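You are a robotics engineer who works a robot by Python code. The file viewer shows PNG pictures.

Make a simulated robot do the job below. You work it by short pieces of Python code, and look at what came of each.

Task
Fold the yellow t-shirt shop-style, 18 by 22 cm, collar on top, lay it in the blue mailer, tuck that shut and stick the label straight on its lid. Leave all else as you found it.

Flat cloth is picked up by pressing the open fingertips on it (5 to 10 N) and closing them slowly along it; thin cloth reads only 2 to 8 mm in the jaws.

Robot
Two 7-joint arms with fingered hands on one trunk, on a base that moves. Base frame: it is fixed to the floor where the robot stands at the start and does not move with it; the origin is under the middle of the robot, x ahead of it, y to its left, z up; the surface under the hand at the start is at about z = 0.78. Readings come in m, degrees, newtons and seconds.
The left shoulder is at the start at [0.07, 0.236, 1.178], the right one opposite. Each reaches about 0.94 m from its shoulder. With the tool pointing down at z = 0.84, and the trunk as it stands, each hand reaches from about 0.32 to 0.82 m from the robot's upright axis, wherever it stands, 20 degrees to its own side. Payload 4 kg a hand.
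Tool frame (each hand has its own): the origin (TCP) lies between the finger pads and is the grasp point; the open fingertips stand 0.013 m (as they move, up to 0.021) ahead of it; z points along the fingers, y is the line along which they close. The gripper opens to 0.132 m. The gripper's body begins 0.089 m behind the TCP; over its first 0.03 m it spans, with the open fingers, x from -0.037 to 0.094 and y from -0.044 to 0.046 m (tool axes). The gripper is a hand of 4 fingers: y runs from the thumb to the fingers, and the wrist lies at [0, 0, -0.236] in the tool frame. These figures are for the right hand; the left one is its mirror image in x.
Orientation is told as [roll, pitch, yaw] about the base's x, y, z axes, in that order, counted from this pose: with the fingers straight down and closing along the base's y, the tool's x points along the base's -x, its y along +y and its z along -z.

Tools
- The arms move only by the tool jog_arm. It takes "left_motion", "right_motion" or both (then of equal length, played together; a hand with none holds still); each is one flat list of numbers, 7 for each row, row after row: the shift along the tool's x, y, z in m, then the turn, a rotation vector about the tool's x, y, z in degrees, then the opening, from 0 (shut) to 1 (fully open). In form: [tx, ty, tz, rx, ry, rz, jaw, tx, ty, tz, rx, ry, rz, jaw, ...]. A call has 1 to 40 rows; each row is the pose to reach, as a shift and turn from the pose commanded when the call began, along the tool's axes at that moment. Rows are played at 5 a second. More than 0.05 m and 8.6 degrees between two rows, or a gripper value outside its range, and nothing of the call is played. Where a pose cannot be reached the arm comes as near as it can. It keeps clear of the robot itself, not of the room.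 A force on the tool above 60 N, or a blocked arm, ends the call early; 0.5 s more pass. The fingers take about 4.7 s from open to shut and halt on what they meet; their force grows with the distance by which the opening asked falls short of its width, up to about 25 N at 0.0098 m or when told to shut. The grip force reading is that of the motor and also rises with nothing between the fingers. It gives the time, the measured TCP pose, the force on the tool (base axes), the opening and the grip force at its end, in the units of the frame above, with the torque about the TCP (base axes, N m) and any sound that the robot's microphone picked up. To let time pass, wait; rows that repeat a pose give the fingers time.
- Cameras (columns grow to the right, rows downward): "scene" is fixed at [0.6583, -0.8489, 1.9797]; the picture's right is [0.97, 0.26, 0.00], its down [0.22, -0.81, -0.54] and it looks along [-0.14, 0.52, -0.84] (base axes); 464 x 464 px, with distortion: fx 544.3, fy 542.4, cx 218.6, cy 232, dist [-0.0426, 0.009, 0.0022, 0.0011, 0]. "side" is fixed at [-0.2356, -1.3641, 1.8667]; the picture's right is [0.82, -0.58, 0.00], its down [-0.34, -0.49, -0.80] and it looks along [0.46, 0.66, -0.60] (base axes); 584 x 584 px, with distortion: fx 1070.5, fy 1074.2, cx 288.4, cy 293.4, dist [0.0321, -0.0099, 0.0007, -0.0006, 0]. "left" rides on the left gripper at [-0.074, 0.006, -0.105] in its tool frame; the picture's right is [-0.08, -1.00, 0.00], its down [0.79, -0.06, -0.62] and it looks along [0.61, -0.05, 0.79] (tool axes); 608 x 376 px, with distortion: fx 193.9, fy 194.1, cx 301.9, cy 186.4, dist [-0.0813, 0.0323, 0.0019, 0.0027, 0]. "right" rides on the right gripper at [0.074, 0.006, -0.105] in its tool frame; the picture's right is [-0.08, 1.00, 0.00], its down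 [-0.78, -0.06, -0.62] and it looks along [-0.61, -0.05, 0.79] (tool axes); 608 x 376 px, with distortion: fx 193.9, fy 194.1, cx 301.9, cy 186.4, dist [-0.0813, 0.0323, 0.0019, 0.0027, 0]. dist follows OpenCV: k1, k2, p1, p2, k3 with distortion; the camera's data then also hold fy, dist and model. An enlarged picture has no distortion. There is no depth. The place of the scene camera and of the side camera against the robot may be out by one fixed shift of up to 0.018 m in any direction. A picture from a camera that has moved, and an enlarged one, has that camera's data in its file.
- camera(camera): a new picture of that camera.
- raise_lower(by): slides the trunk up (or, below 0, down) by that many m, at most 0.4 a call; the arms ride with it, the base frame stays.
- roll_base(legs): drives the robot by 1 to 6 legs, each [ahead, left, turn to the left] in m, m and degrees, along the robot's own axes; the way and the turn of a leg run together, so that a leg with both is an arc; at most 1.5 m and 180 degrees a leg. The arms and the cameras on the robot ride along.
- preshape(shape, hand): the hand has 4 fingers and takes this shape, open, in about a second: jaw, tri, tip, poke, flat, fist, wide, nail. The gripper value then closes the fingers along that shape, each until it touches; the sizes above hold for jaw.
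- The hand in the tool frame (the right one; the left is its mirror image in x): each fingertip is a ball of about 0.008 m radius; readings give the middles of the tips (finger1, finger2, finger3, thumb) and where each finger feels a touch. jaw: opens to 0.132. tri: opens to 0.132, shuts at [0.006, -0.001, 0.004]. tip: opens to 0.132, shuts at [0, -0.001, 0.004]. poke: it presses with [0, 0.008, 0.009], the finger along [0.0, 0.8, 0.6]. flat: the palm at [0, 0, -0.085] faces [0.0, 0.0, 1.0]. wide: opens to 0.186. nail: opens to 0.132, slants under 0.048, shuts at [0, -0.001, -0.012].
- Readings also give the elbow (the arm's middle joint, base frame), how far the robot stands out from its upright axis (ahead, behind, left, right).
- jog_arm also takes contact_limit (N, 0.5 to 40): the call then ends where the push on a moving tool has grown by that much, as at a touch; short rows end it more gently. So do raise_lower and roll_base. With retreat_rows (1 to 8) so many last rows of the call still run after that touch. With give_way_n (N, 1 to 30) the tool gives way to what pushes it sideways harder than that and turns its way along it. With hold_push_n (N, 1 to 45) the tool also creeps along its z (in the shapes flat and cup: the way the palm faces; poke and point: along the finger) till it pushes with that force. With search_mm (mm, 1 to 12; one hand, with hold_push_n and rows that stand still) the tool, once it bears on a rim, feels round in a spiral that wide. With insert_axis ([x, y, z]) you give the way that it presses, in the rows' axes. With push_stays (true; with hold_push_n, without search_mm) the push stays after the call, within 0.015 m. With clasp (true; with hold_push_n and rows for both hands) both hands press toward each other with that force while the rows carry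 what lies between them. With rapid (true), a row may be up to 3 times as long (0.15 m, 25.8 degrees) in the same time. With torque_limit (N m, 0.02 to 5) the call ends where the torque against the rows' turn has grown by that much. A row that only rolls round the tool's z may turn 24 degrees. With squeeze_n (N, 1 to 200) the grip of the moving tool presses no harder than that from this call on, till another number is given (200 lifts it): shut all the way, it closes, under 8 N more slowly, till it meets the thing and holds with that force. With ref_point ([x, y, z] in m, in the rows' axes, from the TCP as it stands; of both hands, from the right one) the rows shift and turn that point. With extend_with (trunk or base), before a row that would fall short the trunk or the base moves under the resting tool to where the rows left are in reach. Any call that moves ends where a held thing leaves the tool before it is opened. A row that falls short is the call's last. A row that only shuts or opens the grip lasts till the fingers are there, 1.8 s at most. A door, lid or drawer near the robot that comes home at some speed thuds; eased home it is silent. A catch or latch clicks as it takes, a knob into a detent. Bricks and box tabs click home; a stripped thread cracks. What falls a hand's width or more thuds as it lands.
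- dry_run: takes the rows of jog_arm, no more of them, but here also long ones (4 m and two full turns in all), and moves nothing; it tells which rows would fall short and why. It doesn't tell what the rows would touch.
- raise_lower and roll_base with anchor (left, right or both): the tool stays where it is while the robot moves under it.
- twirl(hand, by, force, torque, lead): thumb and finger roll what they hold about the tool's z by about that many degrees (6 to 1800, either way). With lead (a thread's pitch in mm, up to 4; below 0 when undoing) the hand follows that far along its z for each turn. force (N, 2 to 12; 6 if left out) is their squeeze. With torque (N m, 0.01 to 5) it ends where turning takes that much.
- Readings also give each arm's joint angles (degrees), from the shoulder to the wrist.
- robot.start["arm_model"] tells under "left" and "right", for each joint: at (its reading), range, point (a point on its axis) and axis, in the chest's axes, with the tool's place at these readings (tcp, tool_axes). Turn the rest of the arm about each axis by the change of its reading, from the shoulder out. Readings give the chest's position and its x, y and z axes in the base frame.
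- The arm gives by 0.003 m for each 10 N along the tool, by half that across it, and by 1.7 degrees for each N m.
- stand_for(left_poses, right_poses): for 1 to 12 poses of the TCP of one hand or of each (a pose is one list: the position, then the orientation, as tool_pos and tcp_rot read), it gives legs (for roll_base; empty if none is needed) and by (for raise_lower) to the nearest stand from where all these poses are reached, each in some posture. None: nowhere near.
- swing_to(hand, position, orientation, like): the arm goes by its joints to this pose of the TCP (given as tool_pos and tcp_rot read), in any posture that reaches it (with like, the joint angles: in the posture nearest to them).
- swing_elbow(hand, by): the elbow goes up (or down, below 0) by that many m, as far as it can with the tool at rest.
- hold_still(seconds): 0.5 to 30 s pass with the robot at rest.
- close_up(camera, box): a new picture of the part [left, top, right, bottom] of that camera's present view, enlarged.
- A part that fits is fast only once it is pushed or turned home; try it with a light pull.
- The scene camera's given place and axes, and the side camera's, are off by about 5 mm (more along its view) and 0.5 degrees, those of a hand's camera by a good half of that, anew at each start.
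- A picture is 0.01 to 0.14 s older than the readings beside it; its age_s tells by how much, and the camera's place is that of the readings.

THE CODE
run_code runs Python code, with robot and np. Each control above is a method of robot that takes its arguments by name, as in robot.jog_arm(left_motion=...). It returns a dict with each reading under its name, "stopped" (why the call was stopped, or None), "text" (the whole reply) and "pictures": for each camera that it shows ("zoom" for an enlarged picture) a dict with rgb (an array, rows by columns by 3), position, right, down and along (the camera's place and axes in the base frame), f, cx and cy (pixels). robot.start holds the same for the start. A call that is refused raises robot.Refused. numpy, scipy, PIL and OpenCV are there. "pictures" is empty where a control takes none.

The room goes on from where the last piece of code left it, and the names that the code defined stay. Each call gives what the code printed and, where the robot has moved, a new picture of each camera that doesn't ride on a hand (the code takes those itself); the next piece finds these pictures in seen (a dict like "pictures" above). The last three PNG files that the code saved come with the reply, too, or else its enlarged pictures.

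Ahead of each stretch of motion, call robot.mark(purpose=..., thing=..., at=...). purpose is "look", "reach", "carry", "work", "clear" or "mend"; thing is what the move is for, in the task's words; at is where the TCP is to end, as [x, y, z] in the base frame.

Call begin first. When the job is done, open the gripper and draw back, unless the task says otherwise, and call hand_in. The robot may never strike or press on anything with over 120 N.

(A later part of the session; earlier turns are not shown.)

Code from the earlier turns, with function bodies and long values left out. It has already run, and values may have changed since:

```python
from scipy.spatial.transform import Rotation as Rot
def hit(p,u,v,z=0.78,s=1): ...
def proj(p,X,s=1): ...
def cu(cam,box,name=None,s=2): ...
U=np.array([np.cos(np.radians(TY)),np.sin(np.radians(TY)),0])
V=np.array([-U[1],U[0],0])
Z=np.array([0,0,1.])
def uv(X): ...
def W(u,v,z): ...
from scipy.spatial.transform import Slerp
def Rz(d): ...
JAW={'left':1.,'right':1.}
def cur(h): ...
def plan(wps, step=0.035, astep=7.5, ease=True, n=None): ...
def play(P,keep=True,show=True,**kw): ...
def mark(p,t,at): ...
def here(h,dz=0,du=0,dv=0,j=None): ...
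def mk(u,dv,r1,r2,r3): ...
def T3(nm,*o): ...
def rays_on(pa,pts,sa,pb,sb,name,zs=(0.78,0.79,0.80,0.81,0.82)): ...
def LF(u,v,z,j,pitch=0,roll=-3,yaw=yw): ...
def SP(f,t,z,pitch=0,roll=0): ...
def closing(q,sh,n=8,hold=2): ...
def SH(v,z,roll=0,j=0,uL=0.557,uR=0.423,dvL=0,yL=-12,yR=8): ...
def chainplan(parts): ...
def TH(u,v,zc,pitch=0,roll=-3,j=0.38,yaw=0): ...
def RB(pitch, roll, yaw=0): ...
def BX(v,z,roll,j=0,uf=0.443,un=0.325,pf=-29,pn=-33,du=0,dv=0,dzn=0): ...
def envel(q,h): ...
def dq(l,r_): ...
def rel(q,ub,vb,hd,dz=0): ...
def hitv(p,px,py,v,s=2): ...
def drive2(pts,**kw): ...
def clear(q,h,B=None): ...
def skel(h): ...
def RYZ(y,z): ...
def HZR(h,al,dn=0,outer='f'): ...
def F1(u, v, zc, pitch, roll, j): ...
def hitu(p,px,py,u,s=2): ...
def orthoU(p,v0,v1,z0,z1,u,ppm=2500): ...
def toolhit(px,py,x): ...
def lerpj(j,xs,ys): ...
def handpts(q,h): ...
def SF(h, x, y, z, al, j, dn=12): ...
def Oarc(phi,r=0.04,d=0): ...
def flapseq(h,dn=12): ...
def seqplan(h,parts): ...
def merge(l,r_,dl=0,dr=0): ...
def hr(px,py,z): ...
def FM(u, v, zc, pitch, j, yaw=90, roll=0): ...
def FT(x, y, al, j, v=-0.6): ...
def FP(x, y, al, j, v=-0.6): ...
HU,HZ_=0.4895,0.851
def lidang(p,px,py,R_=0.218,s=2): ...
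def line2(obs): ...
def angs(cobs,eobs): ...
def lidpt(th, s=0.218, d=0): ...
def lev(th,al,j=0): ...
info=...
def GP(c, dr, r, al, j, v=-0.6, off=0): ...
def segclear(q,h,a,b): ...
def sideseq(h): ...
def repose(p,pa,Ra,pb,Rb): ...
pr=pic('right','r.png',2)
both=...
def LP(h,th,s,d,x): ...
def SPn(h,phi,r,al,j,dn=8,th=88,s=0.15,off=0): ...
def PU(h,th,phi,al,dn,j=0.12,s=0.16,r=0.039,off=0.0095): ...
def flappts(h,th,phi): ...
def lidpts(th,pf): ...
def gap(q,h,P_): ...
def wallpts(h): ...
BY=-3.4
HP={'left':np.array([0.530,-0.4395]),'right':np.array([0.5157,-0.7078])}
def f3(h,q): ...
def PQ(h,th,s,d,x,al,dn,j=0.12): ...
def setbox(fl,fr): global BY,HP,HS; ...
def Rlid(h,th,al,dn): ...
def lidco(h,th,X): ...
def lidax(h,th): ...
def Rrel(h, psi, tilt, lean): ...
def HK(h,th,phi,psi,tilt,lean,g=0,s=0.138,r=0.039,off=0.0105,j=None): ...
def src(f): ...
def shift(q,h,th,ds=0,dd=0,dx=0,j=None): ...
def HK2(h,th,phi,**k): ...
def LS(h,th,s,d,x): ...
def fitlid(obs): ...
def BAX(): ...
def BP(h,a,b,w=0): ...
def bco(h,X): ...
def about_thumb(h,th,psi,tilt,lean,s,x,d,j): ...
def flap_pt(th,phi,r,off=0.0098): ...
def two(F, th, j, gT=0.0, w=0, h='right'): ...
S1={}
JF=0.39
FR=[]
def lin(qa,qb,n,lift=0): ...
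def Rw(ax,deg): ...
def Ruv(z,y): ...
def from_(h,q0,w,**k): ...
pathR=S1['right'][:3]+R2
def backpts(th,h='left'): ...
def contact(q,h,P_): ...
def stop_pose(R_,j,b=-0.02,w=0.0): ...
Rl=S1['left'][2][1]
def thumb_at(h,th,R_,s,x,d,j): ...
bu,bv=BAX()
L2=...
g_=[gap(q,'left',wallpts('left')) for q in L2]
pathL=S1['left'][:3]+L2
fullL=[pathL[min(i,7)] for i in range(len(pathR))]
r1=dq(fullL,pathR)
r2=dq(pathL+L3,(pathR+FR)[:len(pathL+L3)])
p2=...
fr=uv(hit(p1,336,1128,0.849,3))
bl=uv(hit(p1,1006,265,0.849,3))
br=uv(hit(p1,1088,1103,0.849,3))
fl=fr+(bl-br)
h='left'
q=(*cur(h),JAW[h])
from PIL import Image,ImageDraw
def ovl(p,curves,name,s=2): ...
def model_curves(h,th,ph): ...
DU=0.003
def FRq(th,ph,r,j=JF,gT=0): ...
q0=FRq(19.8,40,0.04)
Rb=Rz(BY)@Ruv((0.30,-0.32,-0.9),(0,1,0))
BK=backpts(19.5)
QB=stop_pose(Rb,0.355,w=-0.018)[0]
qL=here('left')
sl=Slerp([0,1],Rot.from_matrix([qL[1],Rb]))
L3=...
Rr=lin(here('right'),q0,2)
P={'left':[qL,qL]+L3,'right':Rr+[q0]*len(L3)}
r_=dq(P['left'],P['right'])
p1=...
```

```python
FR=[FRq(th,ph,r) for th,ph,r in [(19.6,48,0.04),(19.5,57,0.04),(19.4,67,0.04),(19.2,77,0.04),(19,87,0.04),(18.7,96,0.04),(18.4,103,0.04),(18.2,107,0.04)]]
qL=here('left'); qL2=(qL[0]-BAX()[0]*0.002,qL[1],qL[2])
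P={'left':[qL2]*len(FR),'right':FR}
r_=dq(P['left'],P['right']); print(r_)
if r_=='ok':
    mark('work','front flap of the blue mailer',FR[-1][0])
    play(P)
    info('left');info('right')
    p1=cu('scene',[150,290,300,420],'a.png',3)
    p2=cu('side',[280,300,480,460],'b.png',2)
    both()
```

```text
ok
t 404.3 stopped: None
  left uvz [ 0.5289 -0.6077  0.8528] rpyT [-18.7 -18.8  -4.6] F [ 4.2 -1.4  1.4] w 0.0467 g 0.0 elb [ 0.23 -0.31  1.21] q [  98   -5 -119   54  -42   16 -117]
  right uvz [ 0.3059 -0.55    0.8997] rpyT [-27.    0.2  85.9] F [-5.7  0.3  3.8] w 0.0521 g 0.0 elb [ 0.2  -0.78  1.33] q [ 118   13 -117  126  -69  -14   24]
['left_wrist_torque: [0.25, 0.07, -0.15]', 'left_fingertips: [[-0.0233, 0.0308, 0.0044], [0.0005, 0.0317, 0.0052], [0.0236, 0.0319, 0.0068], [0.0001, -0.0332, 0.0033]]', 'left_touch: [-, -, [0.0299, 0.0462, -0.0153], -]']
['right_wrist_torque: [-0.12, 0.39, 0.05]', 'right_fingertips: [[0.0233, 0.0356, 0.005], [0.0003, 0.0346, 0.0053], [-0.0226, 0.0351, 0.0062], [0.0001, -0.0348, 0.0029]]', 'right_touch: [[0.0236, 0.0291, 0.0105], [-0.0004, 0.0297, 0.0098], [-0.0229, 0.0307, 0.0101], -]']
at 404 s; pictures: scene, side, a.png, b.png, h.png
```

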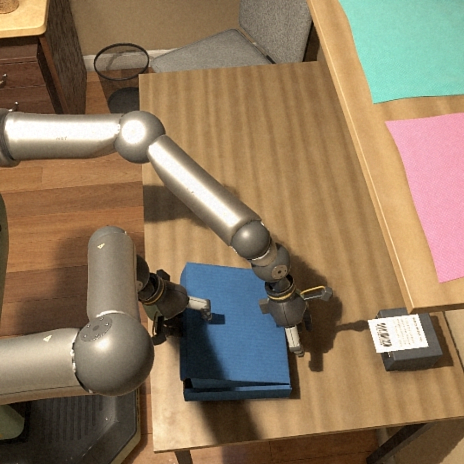

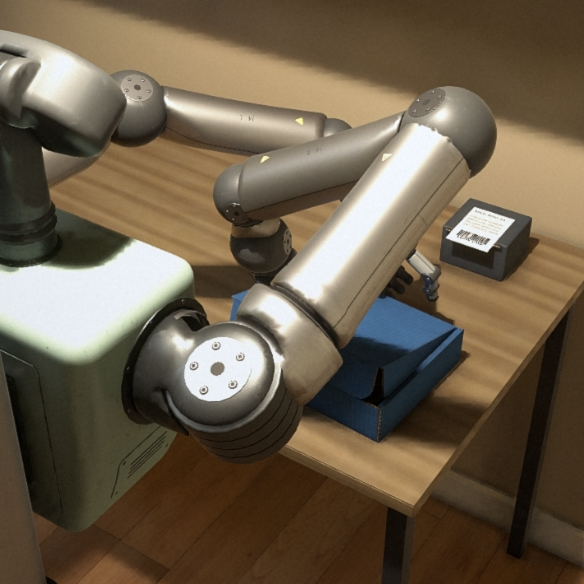

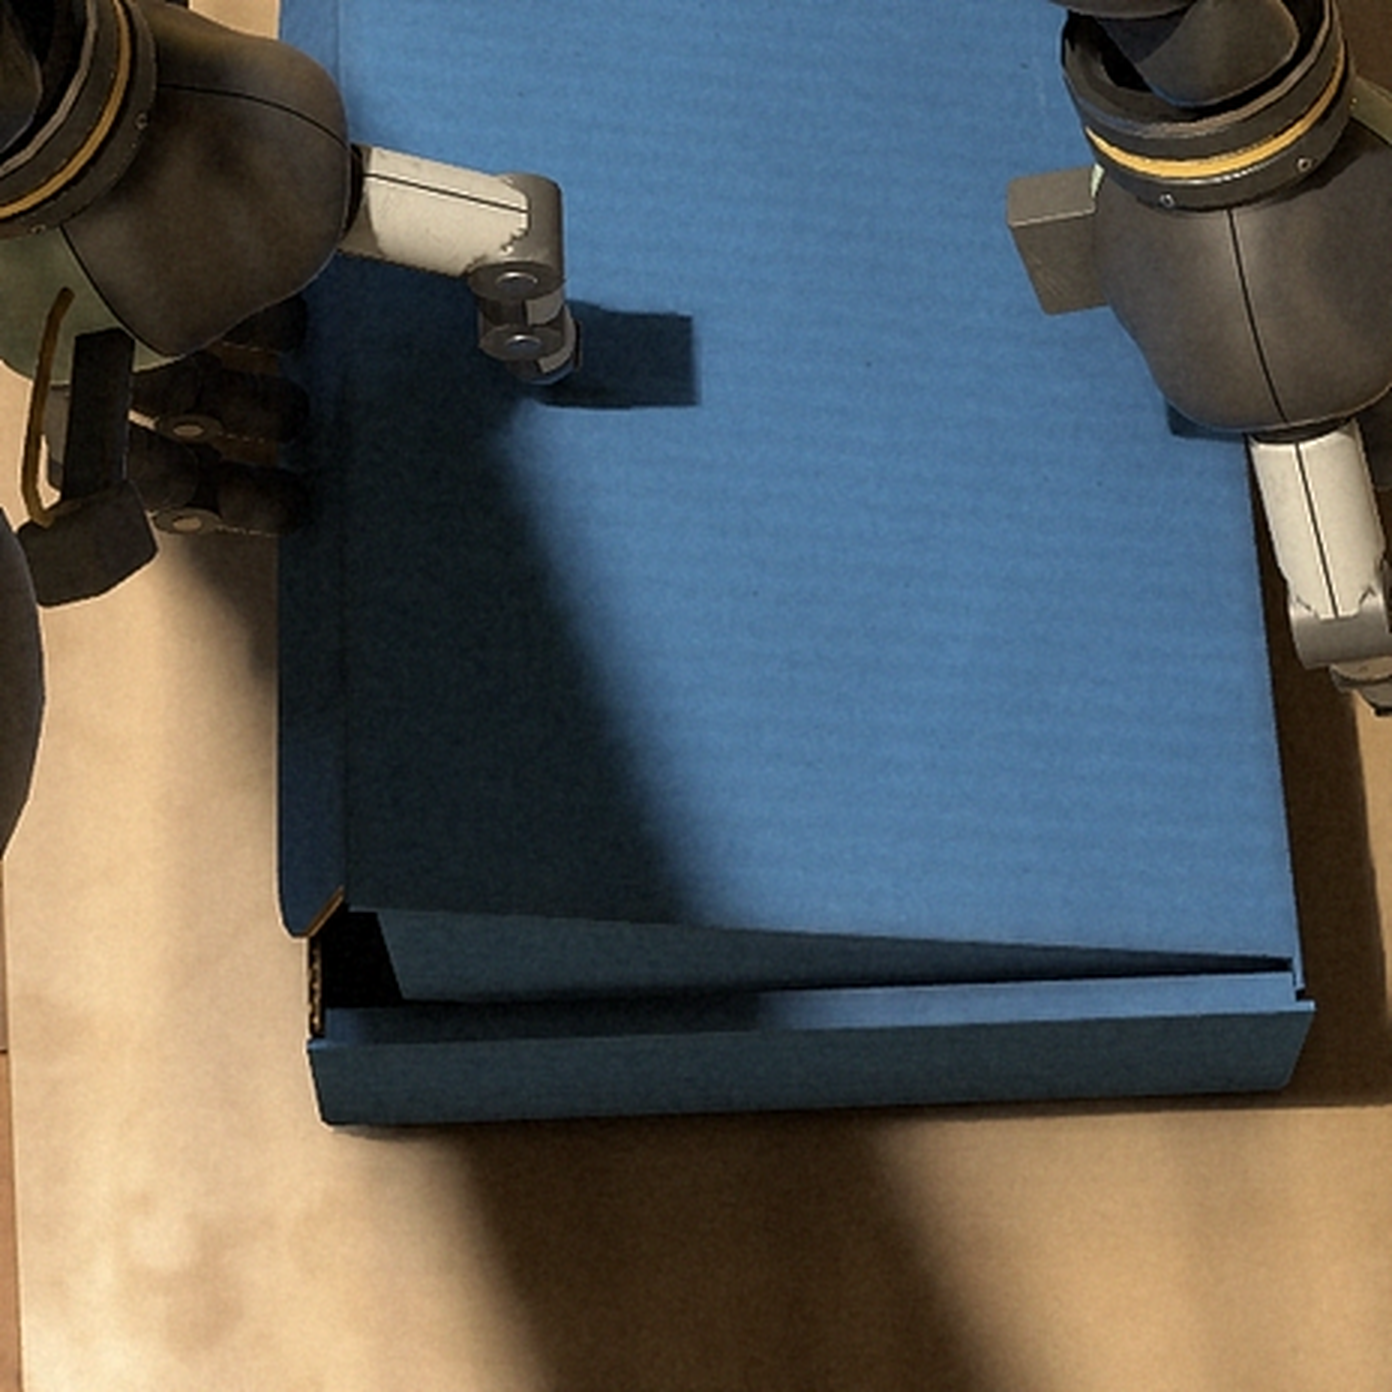

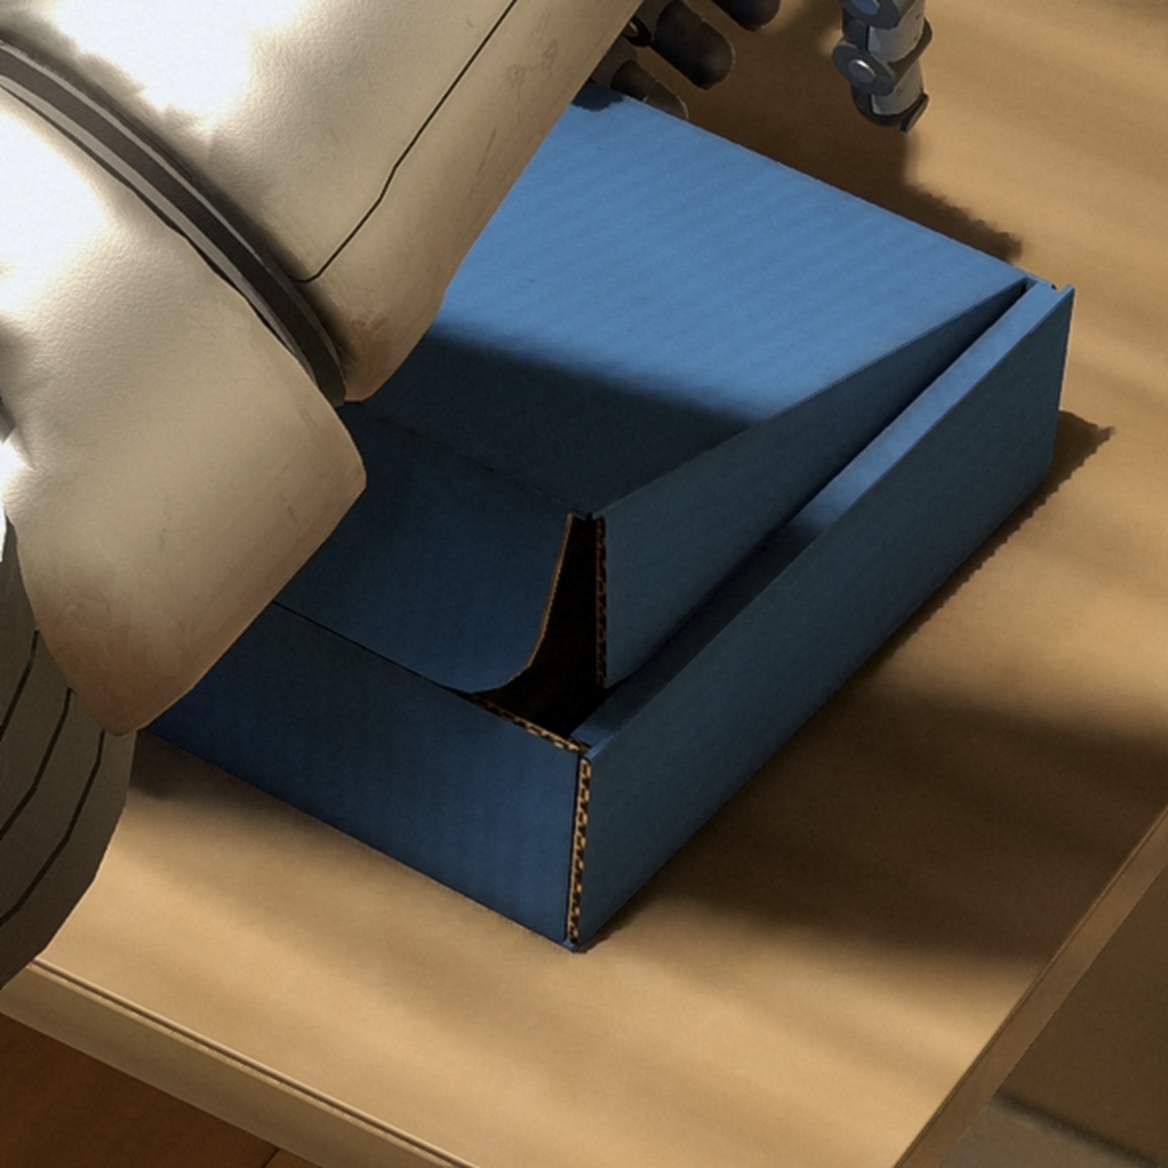

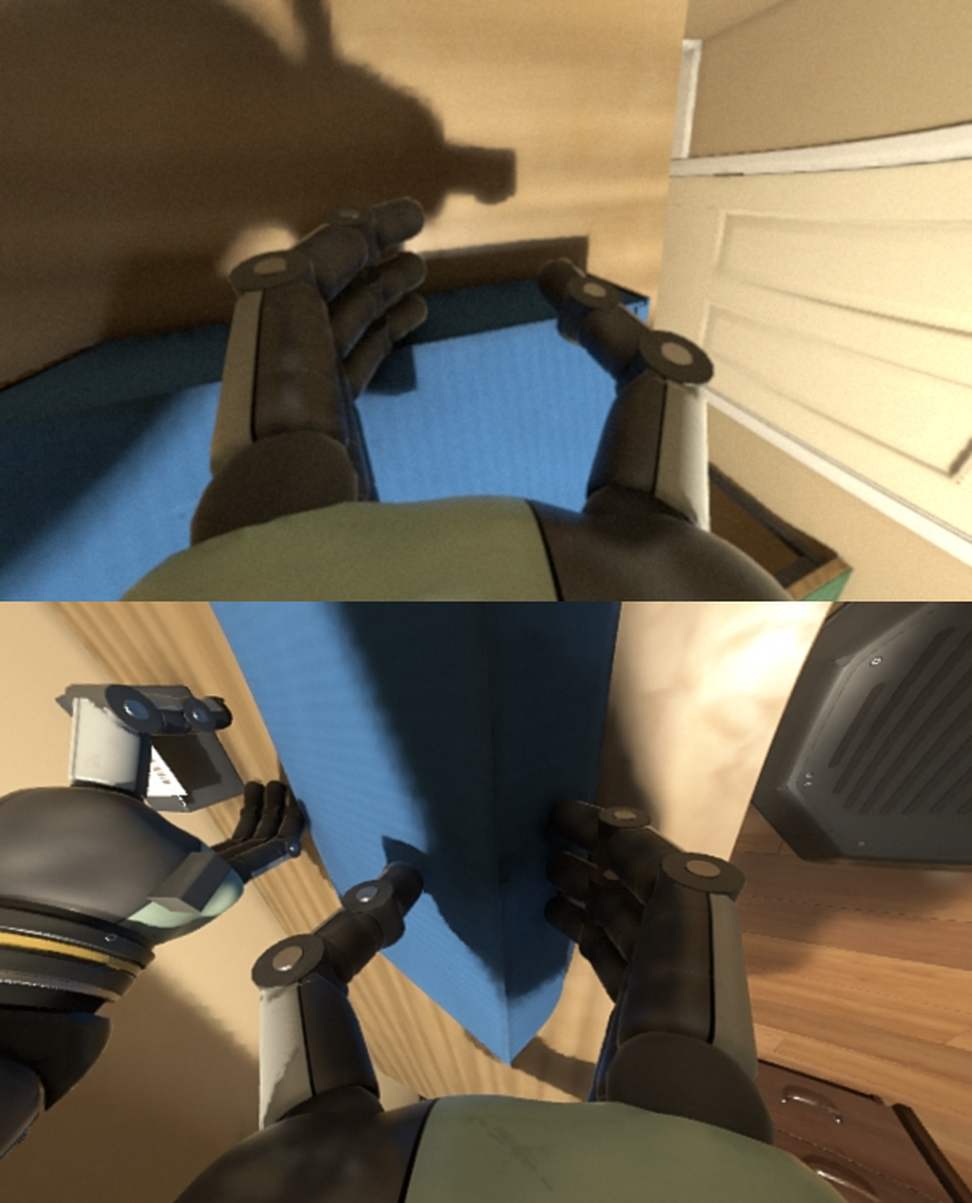

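```python
fr=uv(hit(p1,308,1043,0.849,3)); br=uv(hit(p1,1314,1003,0.849,3))
yaw=np.arctan2(br[1]-fr[1],br[0]-fr[0]); print(fr,br,np.degrees(yaw))
fl=fr+0.2848*np.array([-np.sin(yaw),np.cos(yaw),0]); setbox(fl,fr); print(BY,HS)
def BS(a,b,w):
    bu,bv=BAX(); c=(HS['left']+HS['right'])/2
    return W(c[0],c[1],HZ_+b)-a*bu+w*bv
def ray(p,px,py,s):
    o=np.array(p['position']); d=hit(p,px,py,0.8,s)-o; return o,d/np.linalg.norm(d)
def bsc(X):
    bu,bv=BAX(); d=X-BS(0,0,0); return np.array([-d@bu,d[2],d@bv])
def line_ab(p,px,py,s):
    o,d=ray(p,px,py,s); A=bsc(o); B=bsc(o+d)-A; return A,B
def tri_ab(o1,o2):
    A,B=line_ab(*o1); C,D=line_ab(*o2)
    t=np.linalg.solve(np.c_[B[:2],-D[:2]],(C-A)[:2]); return (A+B*t[0])[:2],(A+B*t[0])[2],(C+D*t[1])[2]
print('front wall top outer',tri_ab((p1,308,1043,3),(p2,588,757,2)))
print('front wall top edge',tri_ab((p1,308,960,3),(p2,520,724,2)))
print('back corner',tri_ab((p1,1314,1003,3),(p2,1074,288,2)))
print('crease',tri_ab((p1,349,908,3),(p2,591,519,2)),tri_ab((p1,343,886,3),(p2,572,515,2)))
print('tip',tri_ab((p1,278,760,3),(p2,280,603,2)),tri_ab((p1,280,860,3),(p2,440,679,2)))
q=cur('right'); print('finger',bco('right',q[0]+q[1]@np.array([0,0.035,0.0053])),'thumb',bco('right',q[0]+q[1]@np.array([0,-0.0348,0.003])))
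p3=cu('side',[340,370,400,430],'c.png',2)
```

```text
[ 0.2749 -0.6867  0.849 ] [ 0.499  -0.7012  0.849 ] -3.685052403818532
-3.6850524038185353 {'left': array([ 0.5124, -0.4281]), 'right': array([ 0.4956, -0.6885])}
-3.6850524038185353 {'left': array([ 0.5124, -0.4281]), 'right': array([ 0.4956, -0.6885])}
Traceback (most recent call last):
  File "code224", line 14, in tri_ab
    A,B=line_ab(*o1); C,D=line_ab(*o2)
        ~~~~~~~^^^^^
  File "code224", line 12, in line_ab
    o,d=ray(p,px,py,s); A=bsc(o); B=bsc(o+d)-A; return A,B
        ~~~^^^^^^^^^^^
  File "code224", line 8, in ray
    o=np.array(p['position']); d=hit(p,px,py,0.8,s)-o; return o,d/np.linalg.norm(d)
                                 ~~~^^^^^^^^^^^^^^^
  File "code3", line 12, in hit
    o,d=ray(p,(u+.5)/s-.5,(v+.5)/s-.5); return o+d*(z-o[2])/d[2]
        ~~~^^^^^^^^^^^^^^^^^^^^^^^^^^^
TypeError: ray() missing 1 required positional argument: 's'
at 404 s; pictures: none, as the robot has not moved
```

```python
import cv2
def ray(p,u,v):
    fx=p['f']; fy=p.get('fy',fx); x=(u-p['cx'])/fx; y=(v-p['cy'])/fy
    if p.get('dist') is not None:
        K=np.array([[fx,0,p['cx']],[0,fy,p['cy']],[0,0,1.]])
        x,y=cv2.undistortPointsIter(np.array([[[u,v]]],float),K,np.array(p['dist'],float),None,None,(3,50,1e-9)).ravel()
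    d=x*np.array(p['right'])+y*np.array(p['down'])+np.array(p['along'])
    return np.array(p['position'],float),d/np.linalg.norm(d)
print(uv(hit(p1,308,1043,0.849,3)), pr.keys(), proj(pr,hit(pr,100,50,0.85,1)))
def line_ab(p,px,py,s):
    o,d=ray(p,(px+.5)/s-.5,(py+.5)/s-.5); A=bsc(o); B=bsc(o+d)-A; return A,B
print('front wall top outer',tri_ab((p1,308,1043,3),(p2,588,757,2)))
print('front wall top edge',tri_ab((p1,308,960,3),(p2,520,724,2)))
print('back corner',tri_ab((p1,1314,1003,3),(p2,1074,288,2)))
print('crease',tri_ab((p1,349,908,3),(p2,591,519,2)),tri_ab((p1,343,886,3),(p2,572,515,2)))
print('tip',tri_ab((p1,278,760,3),(p2,280,603,2)),tri_ab((p1,280,860,3),(p2,440,679,2)))
q=cur('right'); print('finger',bco('right',q[0]+q[1]@np.array([0,0.035,0.0053])),'thumb',bco('right',q[0]+q[1]@np.array([0,-0.0348,0.003])))
p3=cu('side',[335,365,395,425],None,2)
im=np.clip((p3['rgb']/255.)**0.55*255*1.1,0,255).astype(np.uint8); Image.fromarray(im).resize((1168,1168),Image.LANCZOS).save('c.png')
```

```text
[ 0.2749 -0.6867  0.849 ] dict_keys(['position', 'right', 'down', 'along', 'f', 'cx', 'cy', 'fy', 'dist', 'model', 'age_s', 'rgb']) [[99.9993 49.9995]]
front wall top outer (array([ 0.2203, -0.0021]), np.float64(-0.14286384069276237), np.float64(-0.14293980953234953))
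front wall top edge (array([ 0.2203, -0.0026]), np.float64(-0.12414241106204332), np.float64(-0.12367112302033423))
back corner (array([-0.0042, -0.0019]), np.float64(-0.14292657241105772), np.float64(-0.14472342102823044))
crease (array([0.2081, 0.0574]), np.float64(-0.13157008072961107), np.float64(-0.1315264091524052)) (array([0.2094, 0.0571]), np.float64(-0.1266632165259845), np.float64(-0.1271035849997424))
tip (array([0.2265, 0.0042]), np.float64(-0.08001371888021536), np.float64(-0.05794957216422658)) (array([0.226 , 0.0051]), np.float64(-0.1035346402950007), np.float64(-0.10425558936905066))
finger [0.2283 0.0281 0.0016] thumb [0.1672 0.0618 0.0013]
at 404 s; pictures: c.png
```

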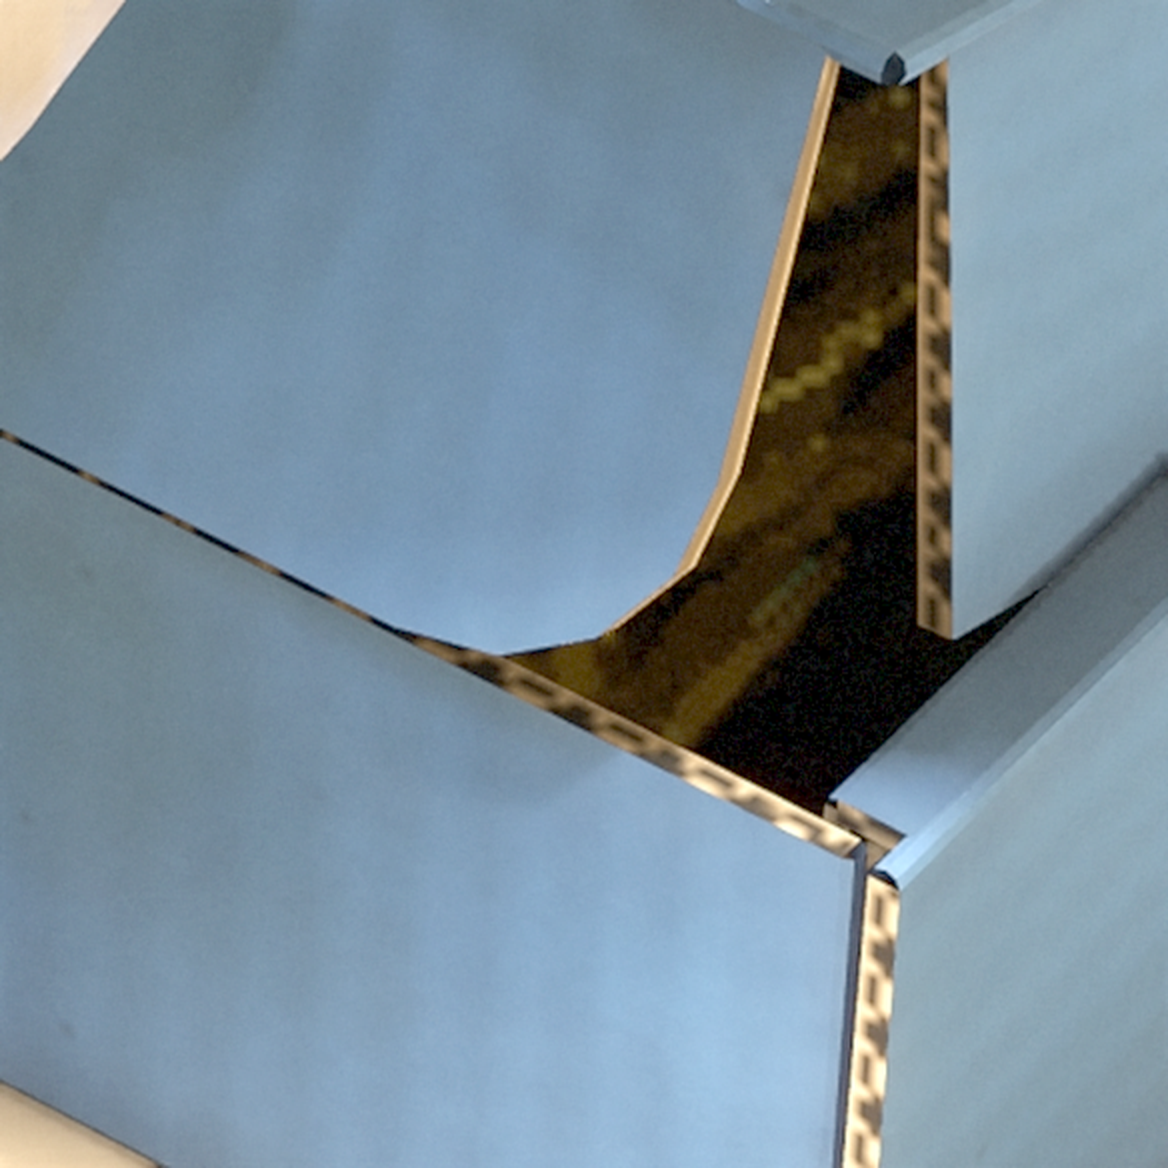

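```python
bu,bv=BAX(); q=here('right')
P={'right':[(q[0]+bu*d+Z*z,q[1],q[2]) for d,z in [(0.003,0.0004),(0.0065,0.0008),(0.009,0.001),(0.0105,0.001)]]}
mark('work','front flap of the blue mailer',P['right'][-1][0])
play(P)
info('left');info('right')
p1=cu('scene',[150,290,300,420],'a.png',3)
p2=cu('side',[280,300,480,460],'b.png',2)
p3=cu('side',[335,365,395,425],None,2)
im=np.clip((p3['rgb']/255.)**0.55*255*1.1,0,255).astype(np.uint8); Image.fromarray(im).resize((1168,1168),Image.LANCZOS).save('c.png')
```

```text
t 405.6 stopped: None
  left uvz [ 0.5302 -0.6076  0.8528] rpyT [-18.7 -19.   -4.8] F [ 7.1 -1.4  0.7] w 0.047 g 0.0 elb [ 0.23 -0.31  1.21] q [  98   -5 -119   54  -42   16 -117]
  right uvz [ 0.3162 -0.5505  0.9002] rpyT [-27.    0.2  85.9] F [-7.6  0.3  3.1] w 0.051 g 0.0 elb [ 0.2  -0.78  1.33] q [ 118   14 -117  125  -69  -14   22]
['left_wrist_torque: [0.21, 0.05, -0.3]', 'left_fingertips: [[-0.0233, 0.0308, 0.0044], [0.0005, 0.0317, 0.0052], [0.0238, 0.0322, 0.0042], [0.0001, -0.0332, 0.0033]]', 'left_touch: [-, -, [0.0301, 0.0465, -0.0148], -]']
['right_wrist_torque: [-0.15, 0.37, 0.01]', 'right_fingertips: [[0.0238, 0.0336, 0.0064], [0.0002, 0.0338, 0.0053], [-0.0225, 0.0338, 0.005], [0.0001, -0.0348, 0.0029]]', 'right_touch: [[0.023, 0.0281, 0.0092], [0.0006, 0.0283, 0.0078], [-0.0235, 0.0277, 0.0083], -]']
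at 406 s; pictures: scene, side, a.png, b.png, c.png
```

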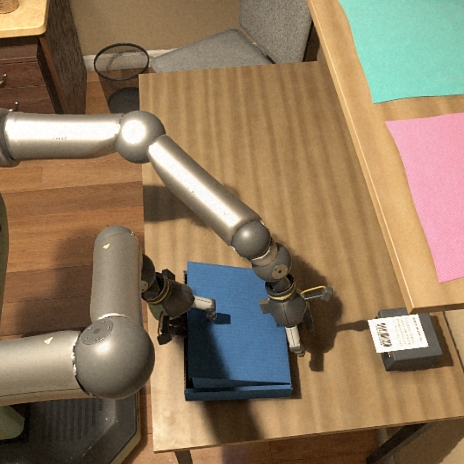

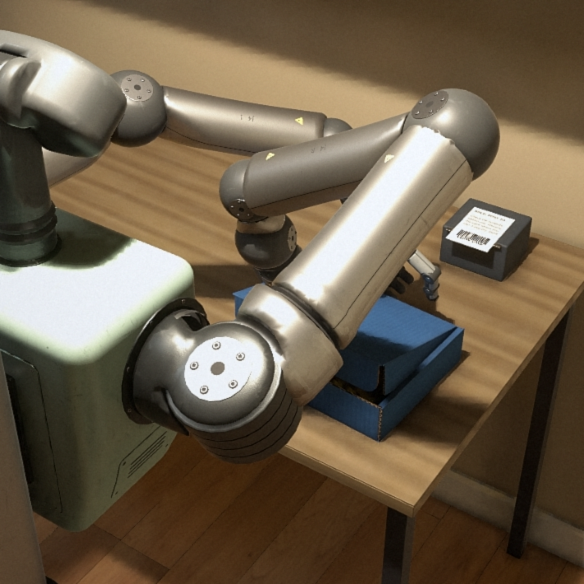

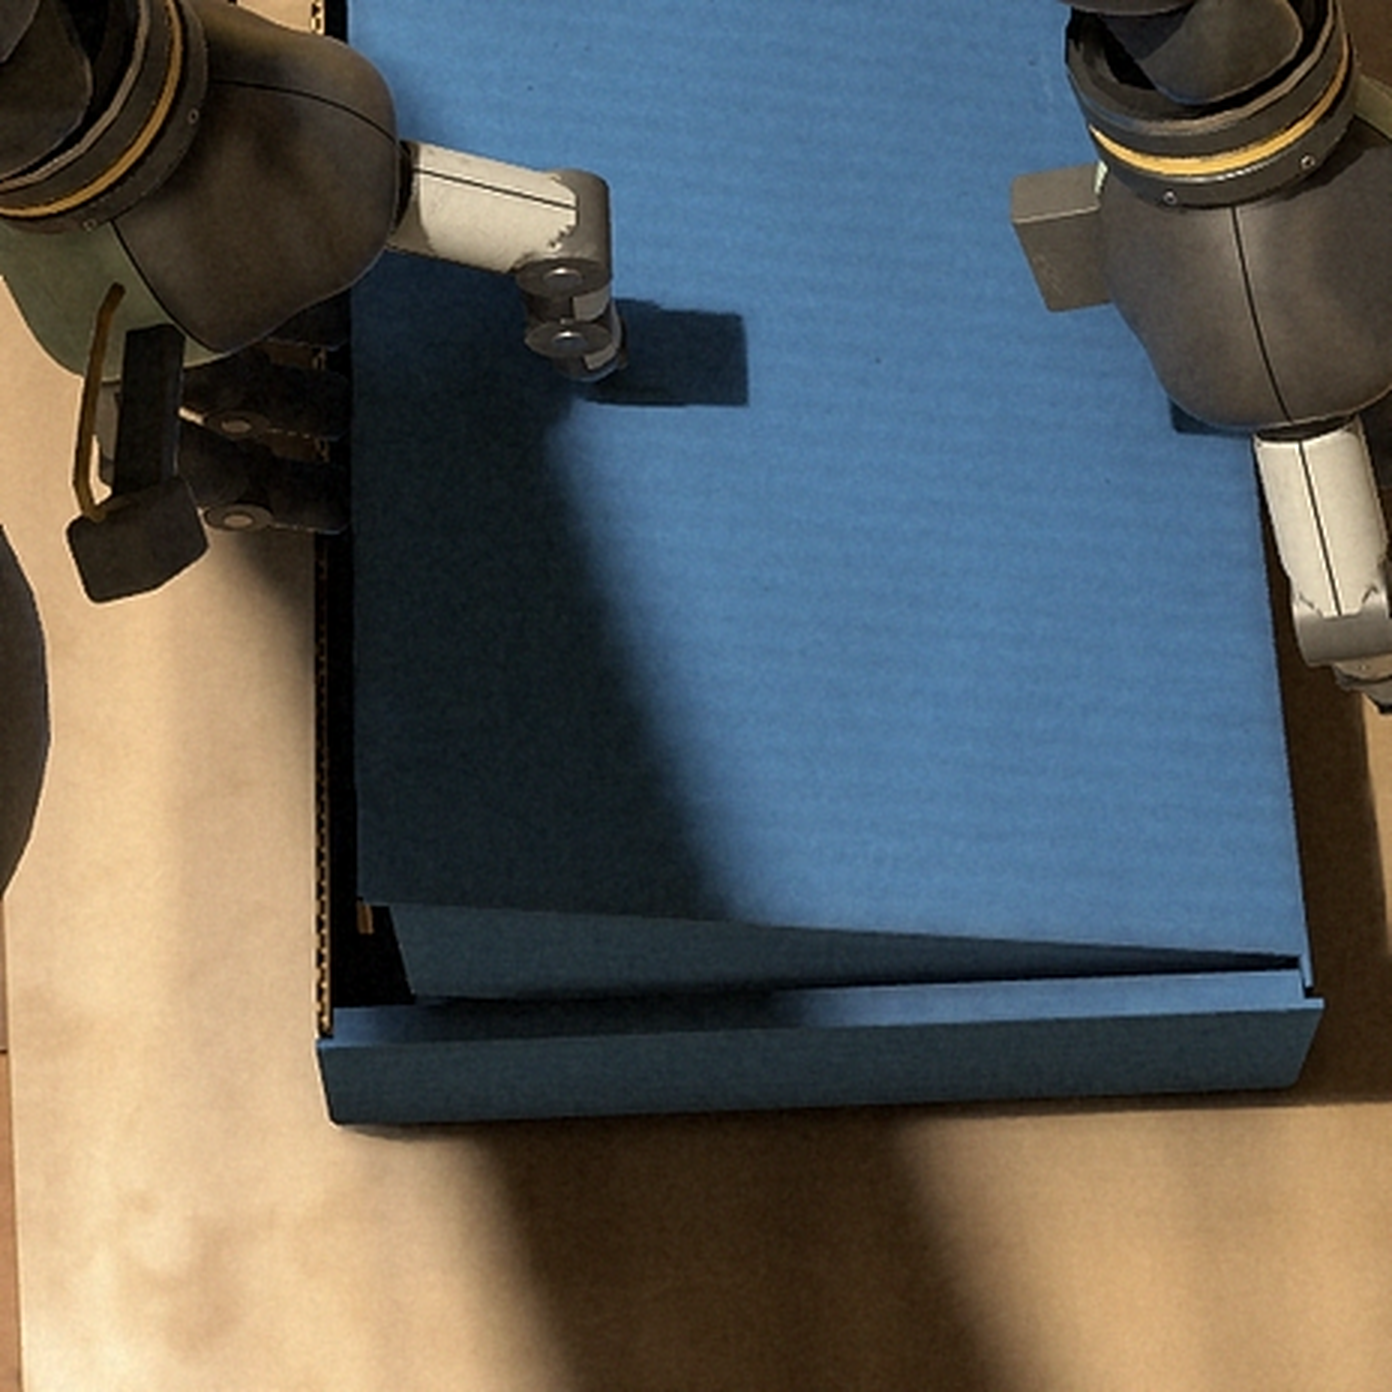

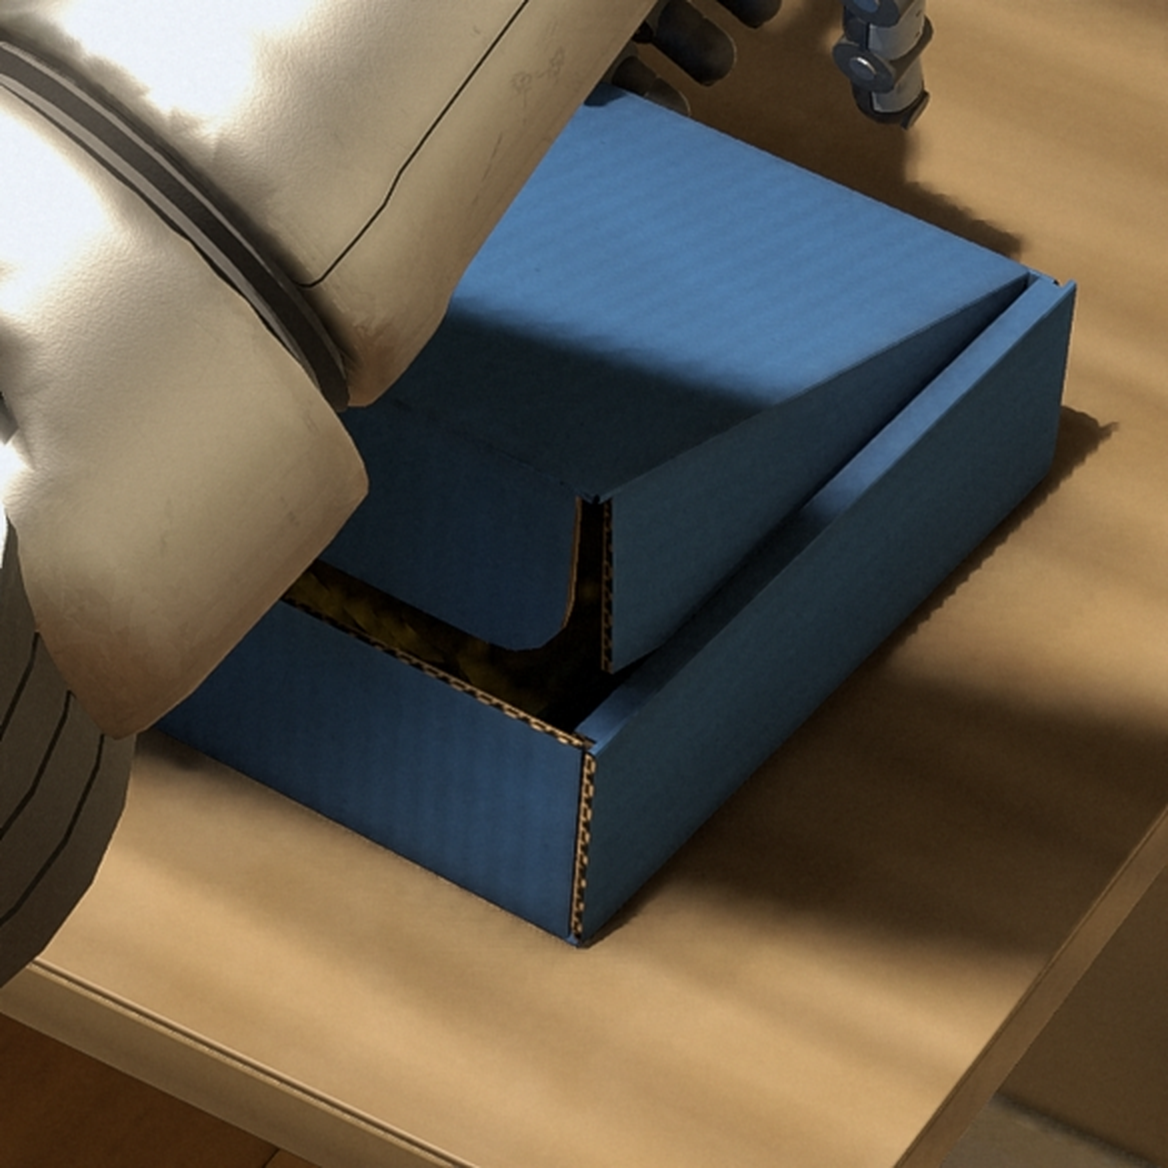

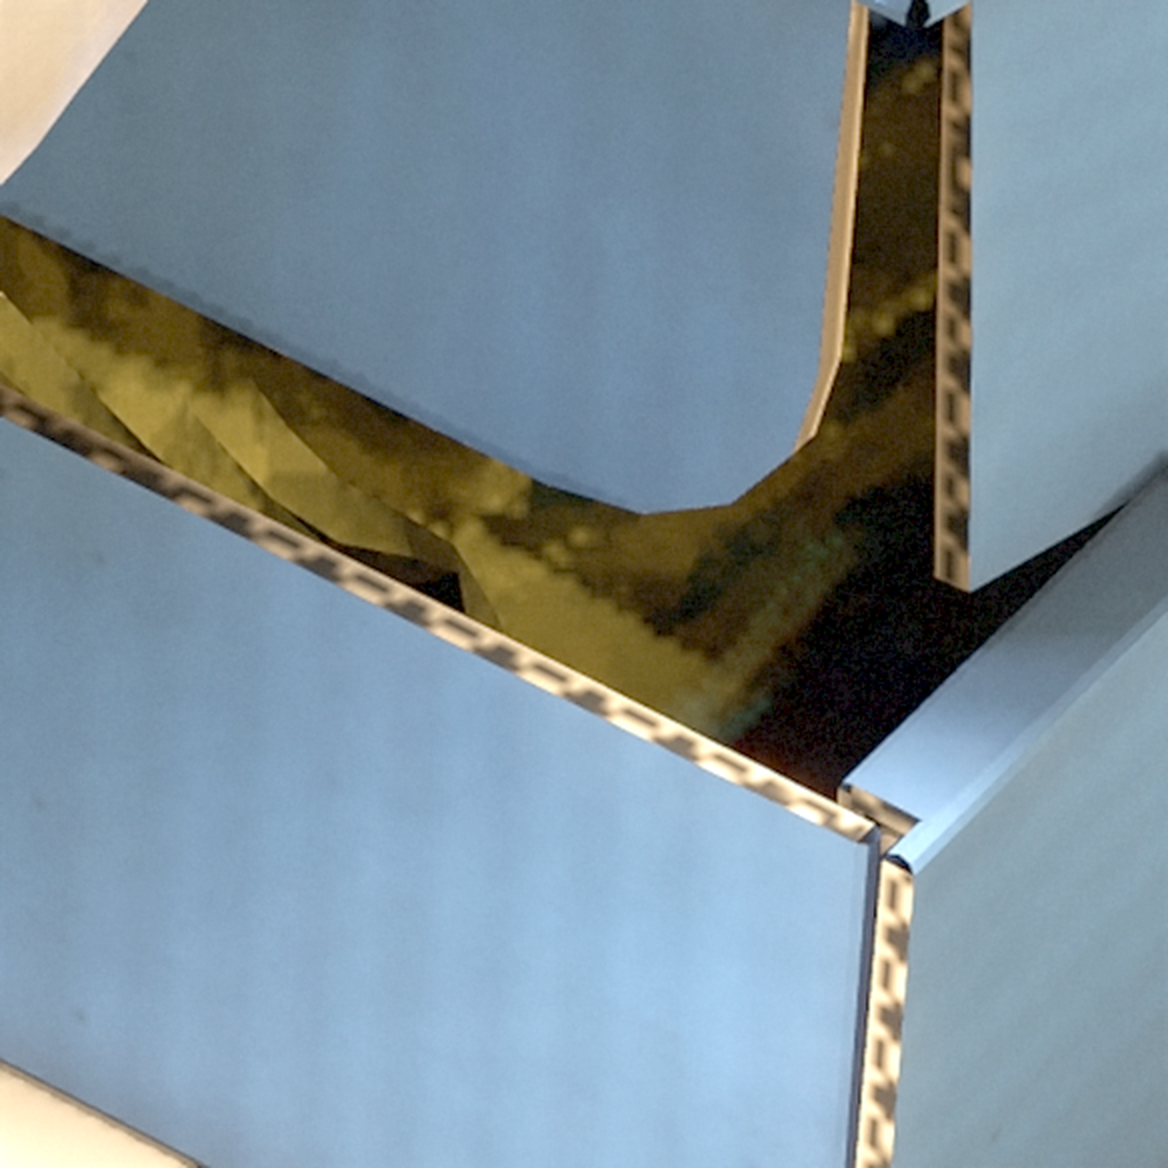

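```python
q=here('right')
P={'right':[(q[0]-bu*d-Z*z,q[1],q[2]) for d,z in [(0.0004,0.003),(0.001,0.007),(0.0015,0.011),(0.002,0.015),(0.0025,0.0175)]]}
mark('work','front flap of the blue mailer',P['right'][-1][0])
play(P)
info('left');info('right')
p1=cu('scene',[150,250,320,420],'a.png',3)
p2=cu('side',[280,300,480,460],'b.png',2)
```

```text
t 407.2 stopped: None
  left uvz [ 0.5303 -0.6075  0.8526] rpyT [-18.7 -19.   -4.8] F [ 6.9 -1.3  0.6] w 0.047 g 0.0 elb [ 0.23 -0.31  1.21] q [  98   -5 -119   54  -42   16 -117]
  right uvz [ 0.3148 -0.5505  0.8842] rpyT [-27.2   0.2  85.9] F [-5.3  0.   4. ] w 0.0505 g 0.1 elb [ 0.21 -0.77  1.32] q [ 116   13 -119  124  -68  -16   23]
['left_wrist_torque: [0.2, 0.04, -0.29]', 'left_fingertips: [[-0.0233, 0.0308, 0.0044], [0.0005, 0.0317, 0.0052], [0.0228, 0.0301, 0.005], [0.0001, -0.0332, 0.0033]]', 'left_touch: [-, -, [0.0301, 0.0463, -0.014], -]']
['right_wrist_torque: [-0.11, 0.36, 0.05]', 'right_fingertips: [[0.0225, 0.0327, 0.005], [-0.0002, 0.0325, 0.0053], [-0.0228, 0.0327, 0.0046], [0.0001, -0.0348, 0.0029]]', 'right_touch: [[0.0228, 0.0273, 0.0079], [0.0, 0.0274, 0.0069], [-0.0233, 0.0265, 0.0072], -]']
at 407 s; pictures: scene, side, a.png, b.png
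```

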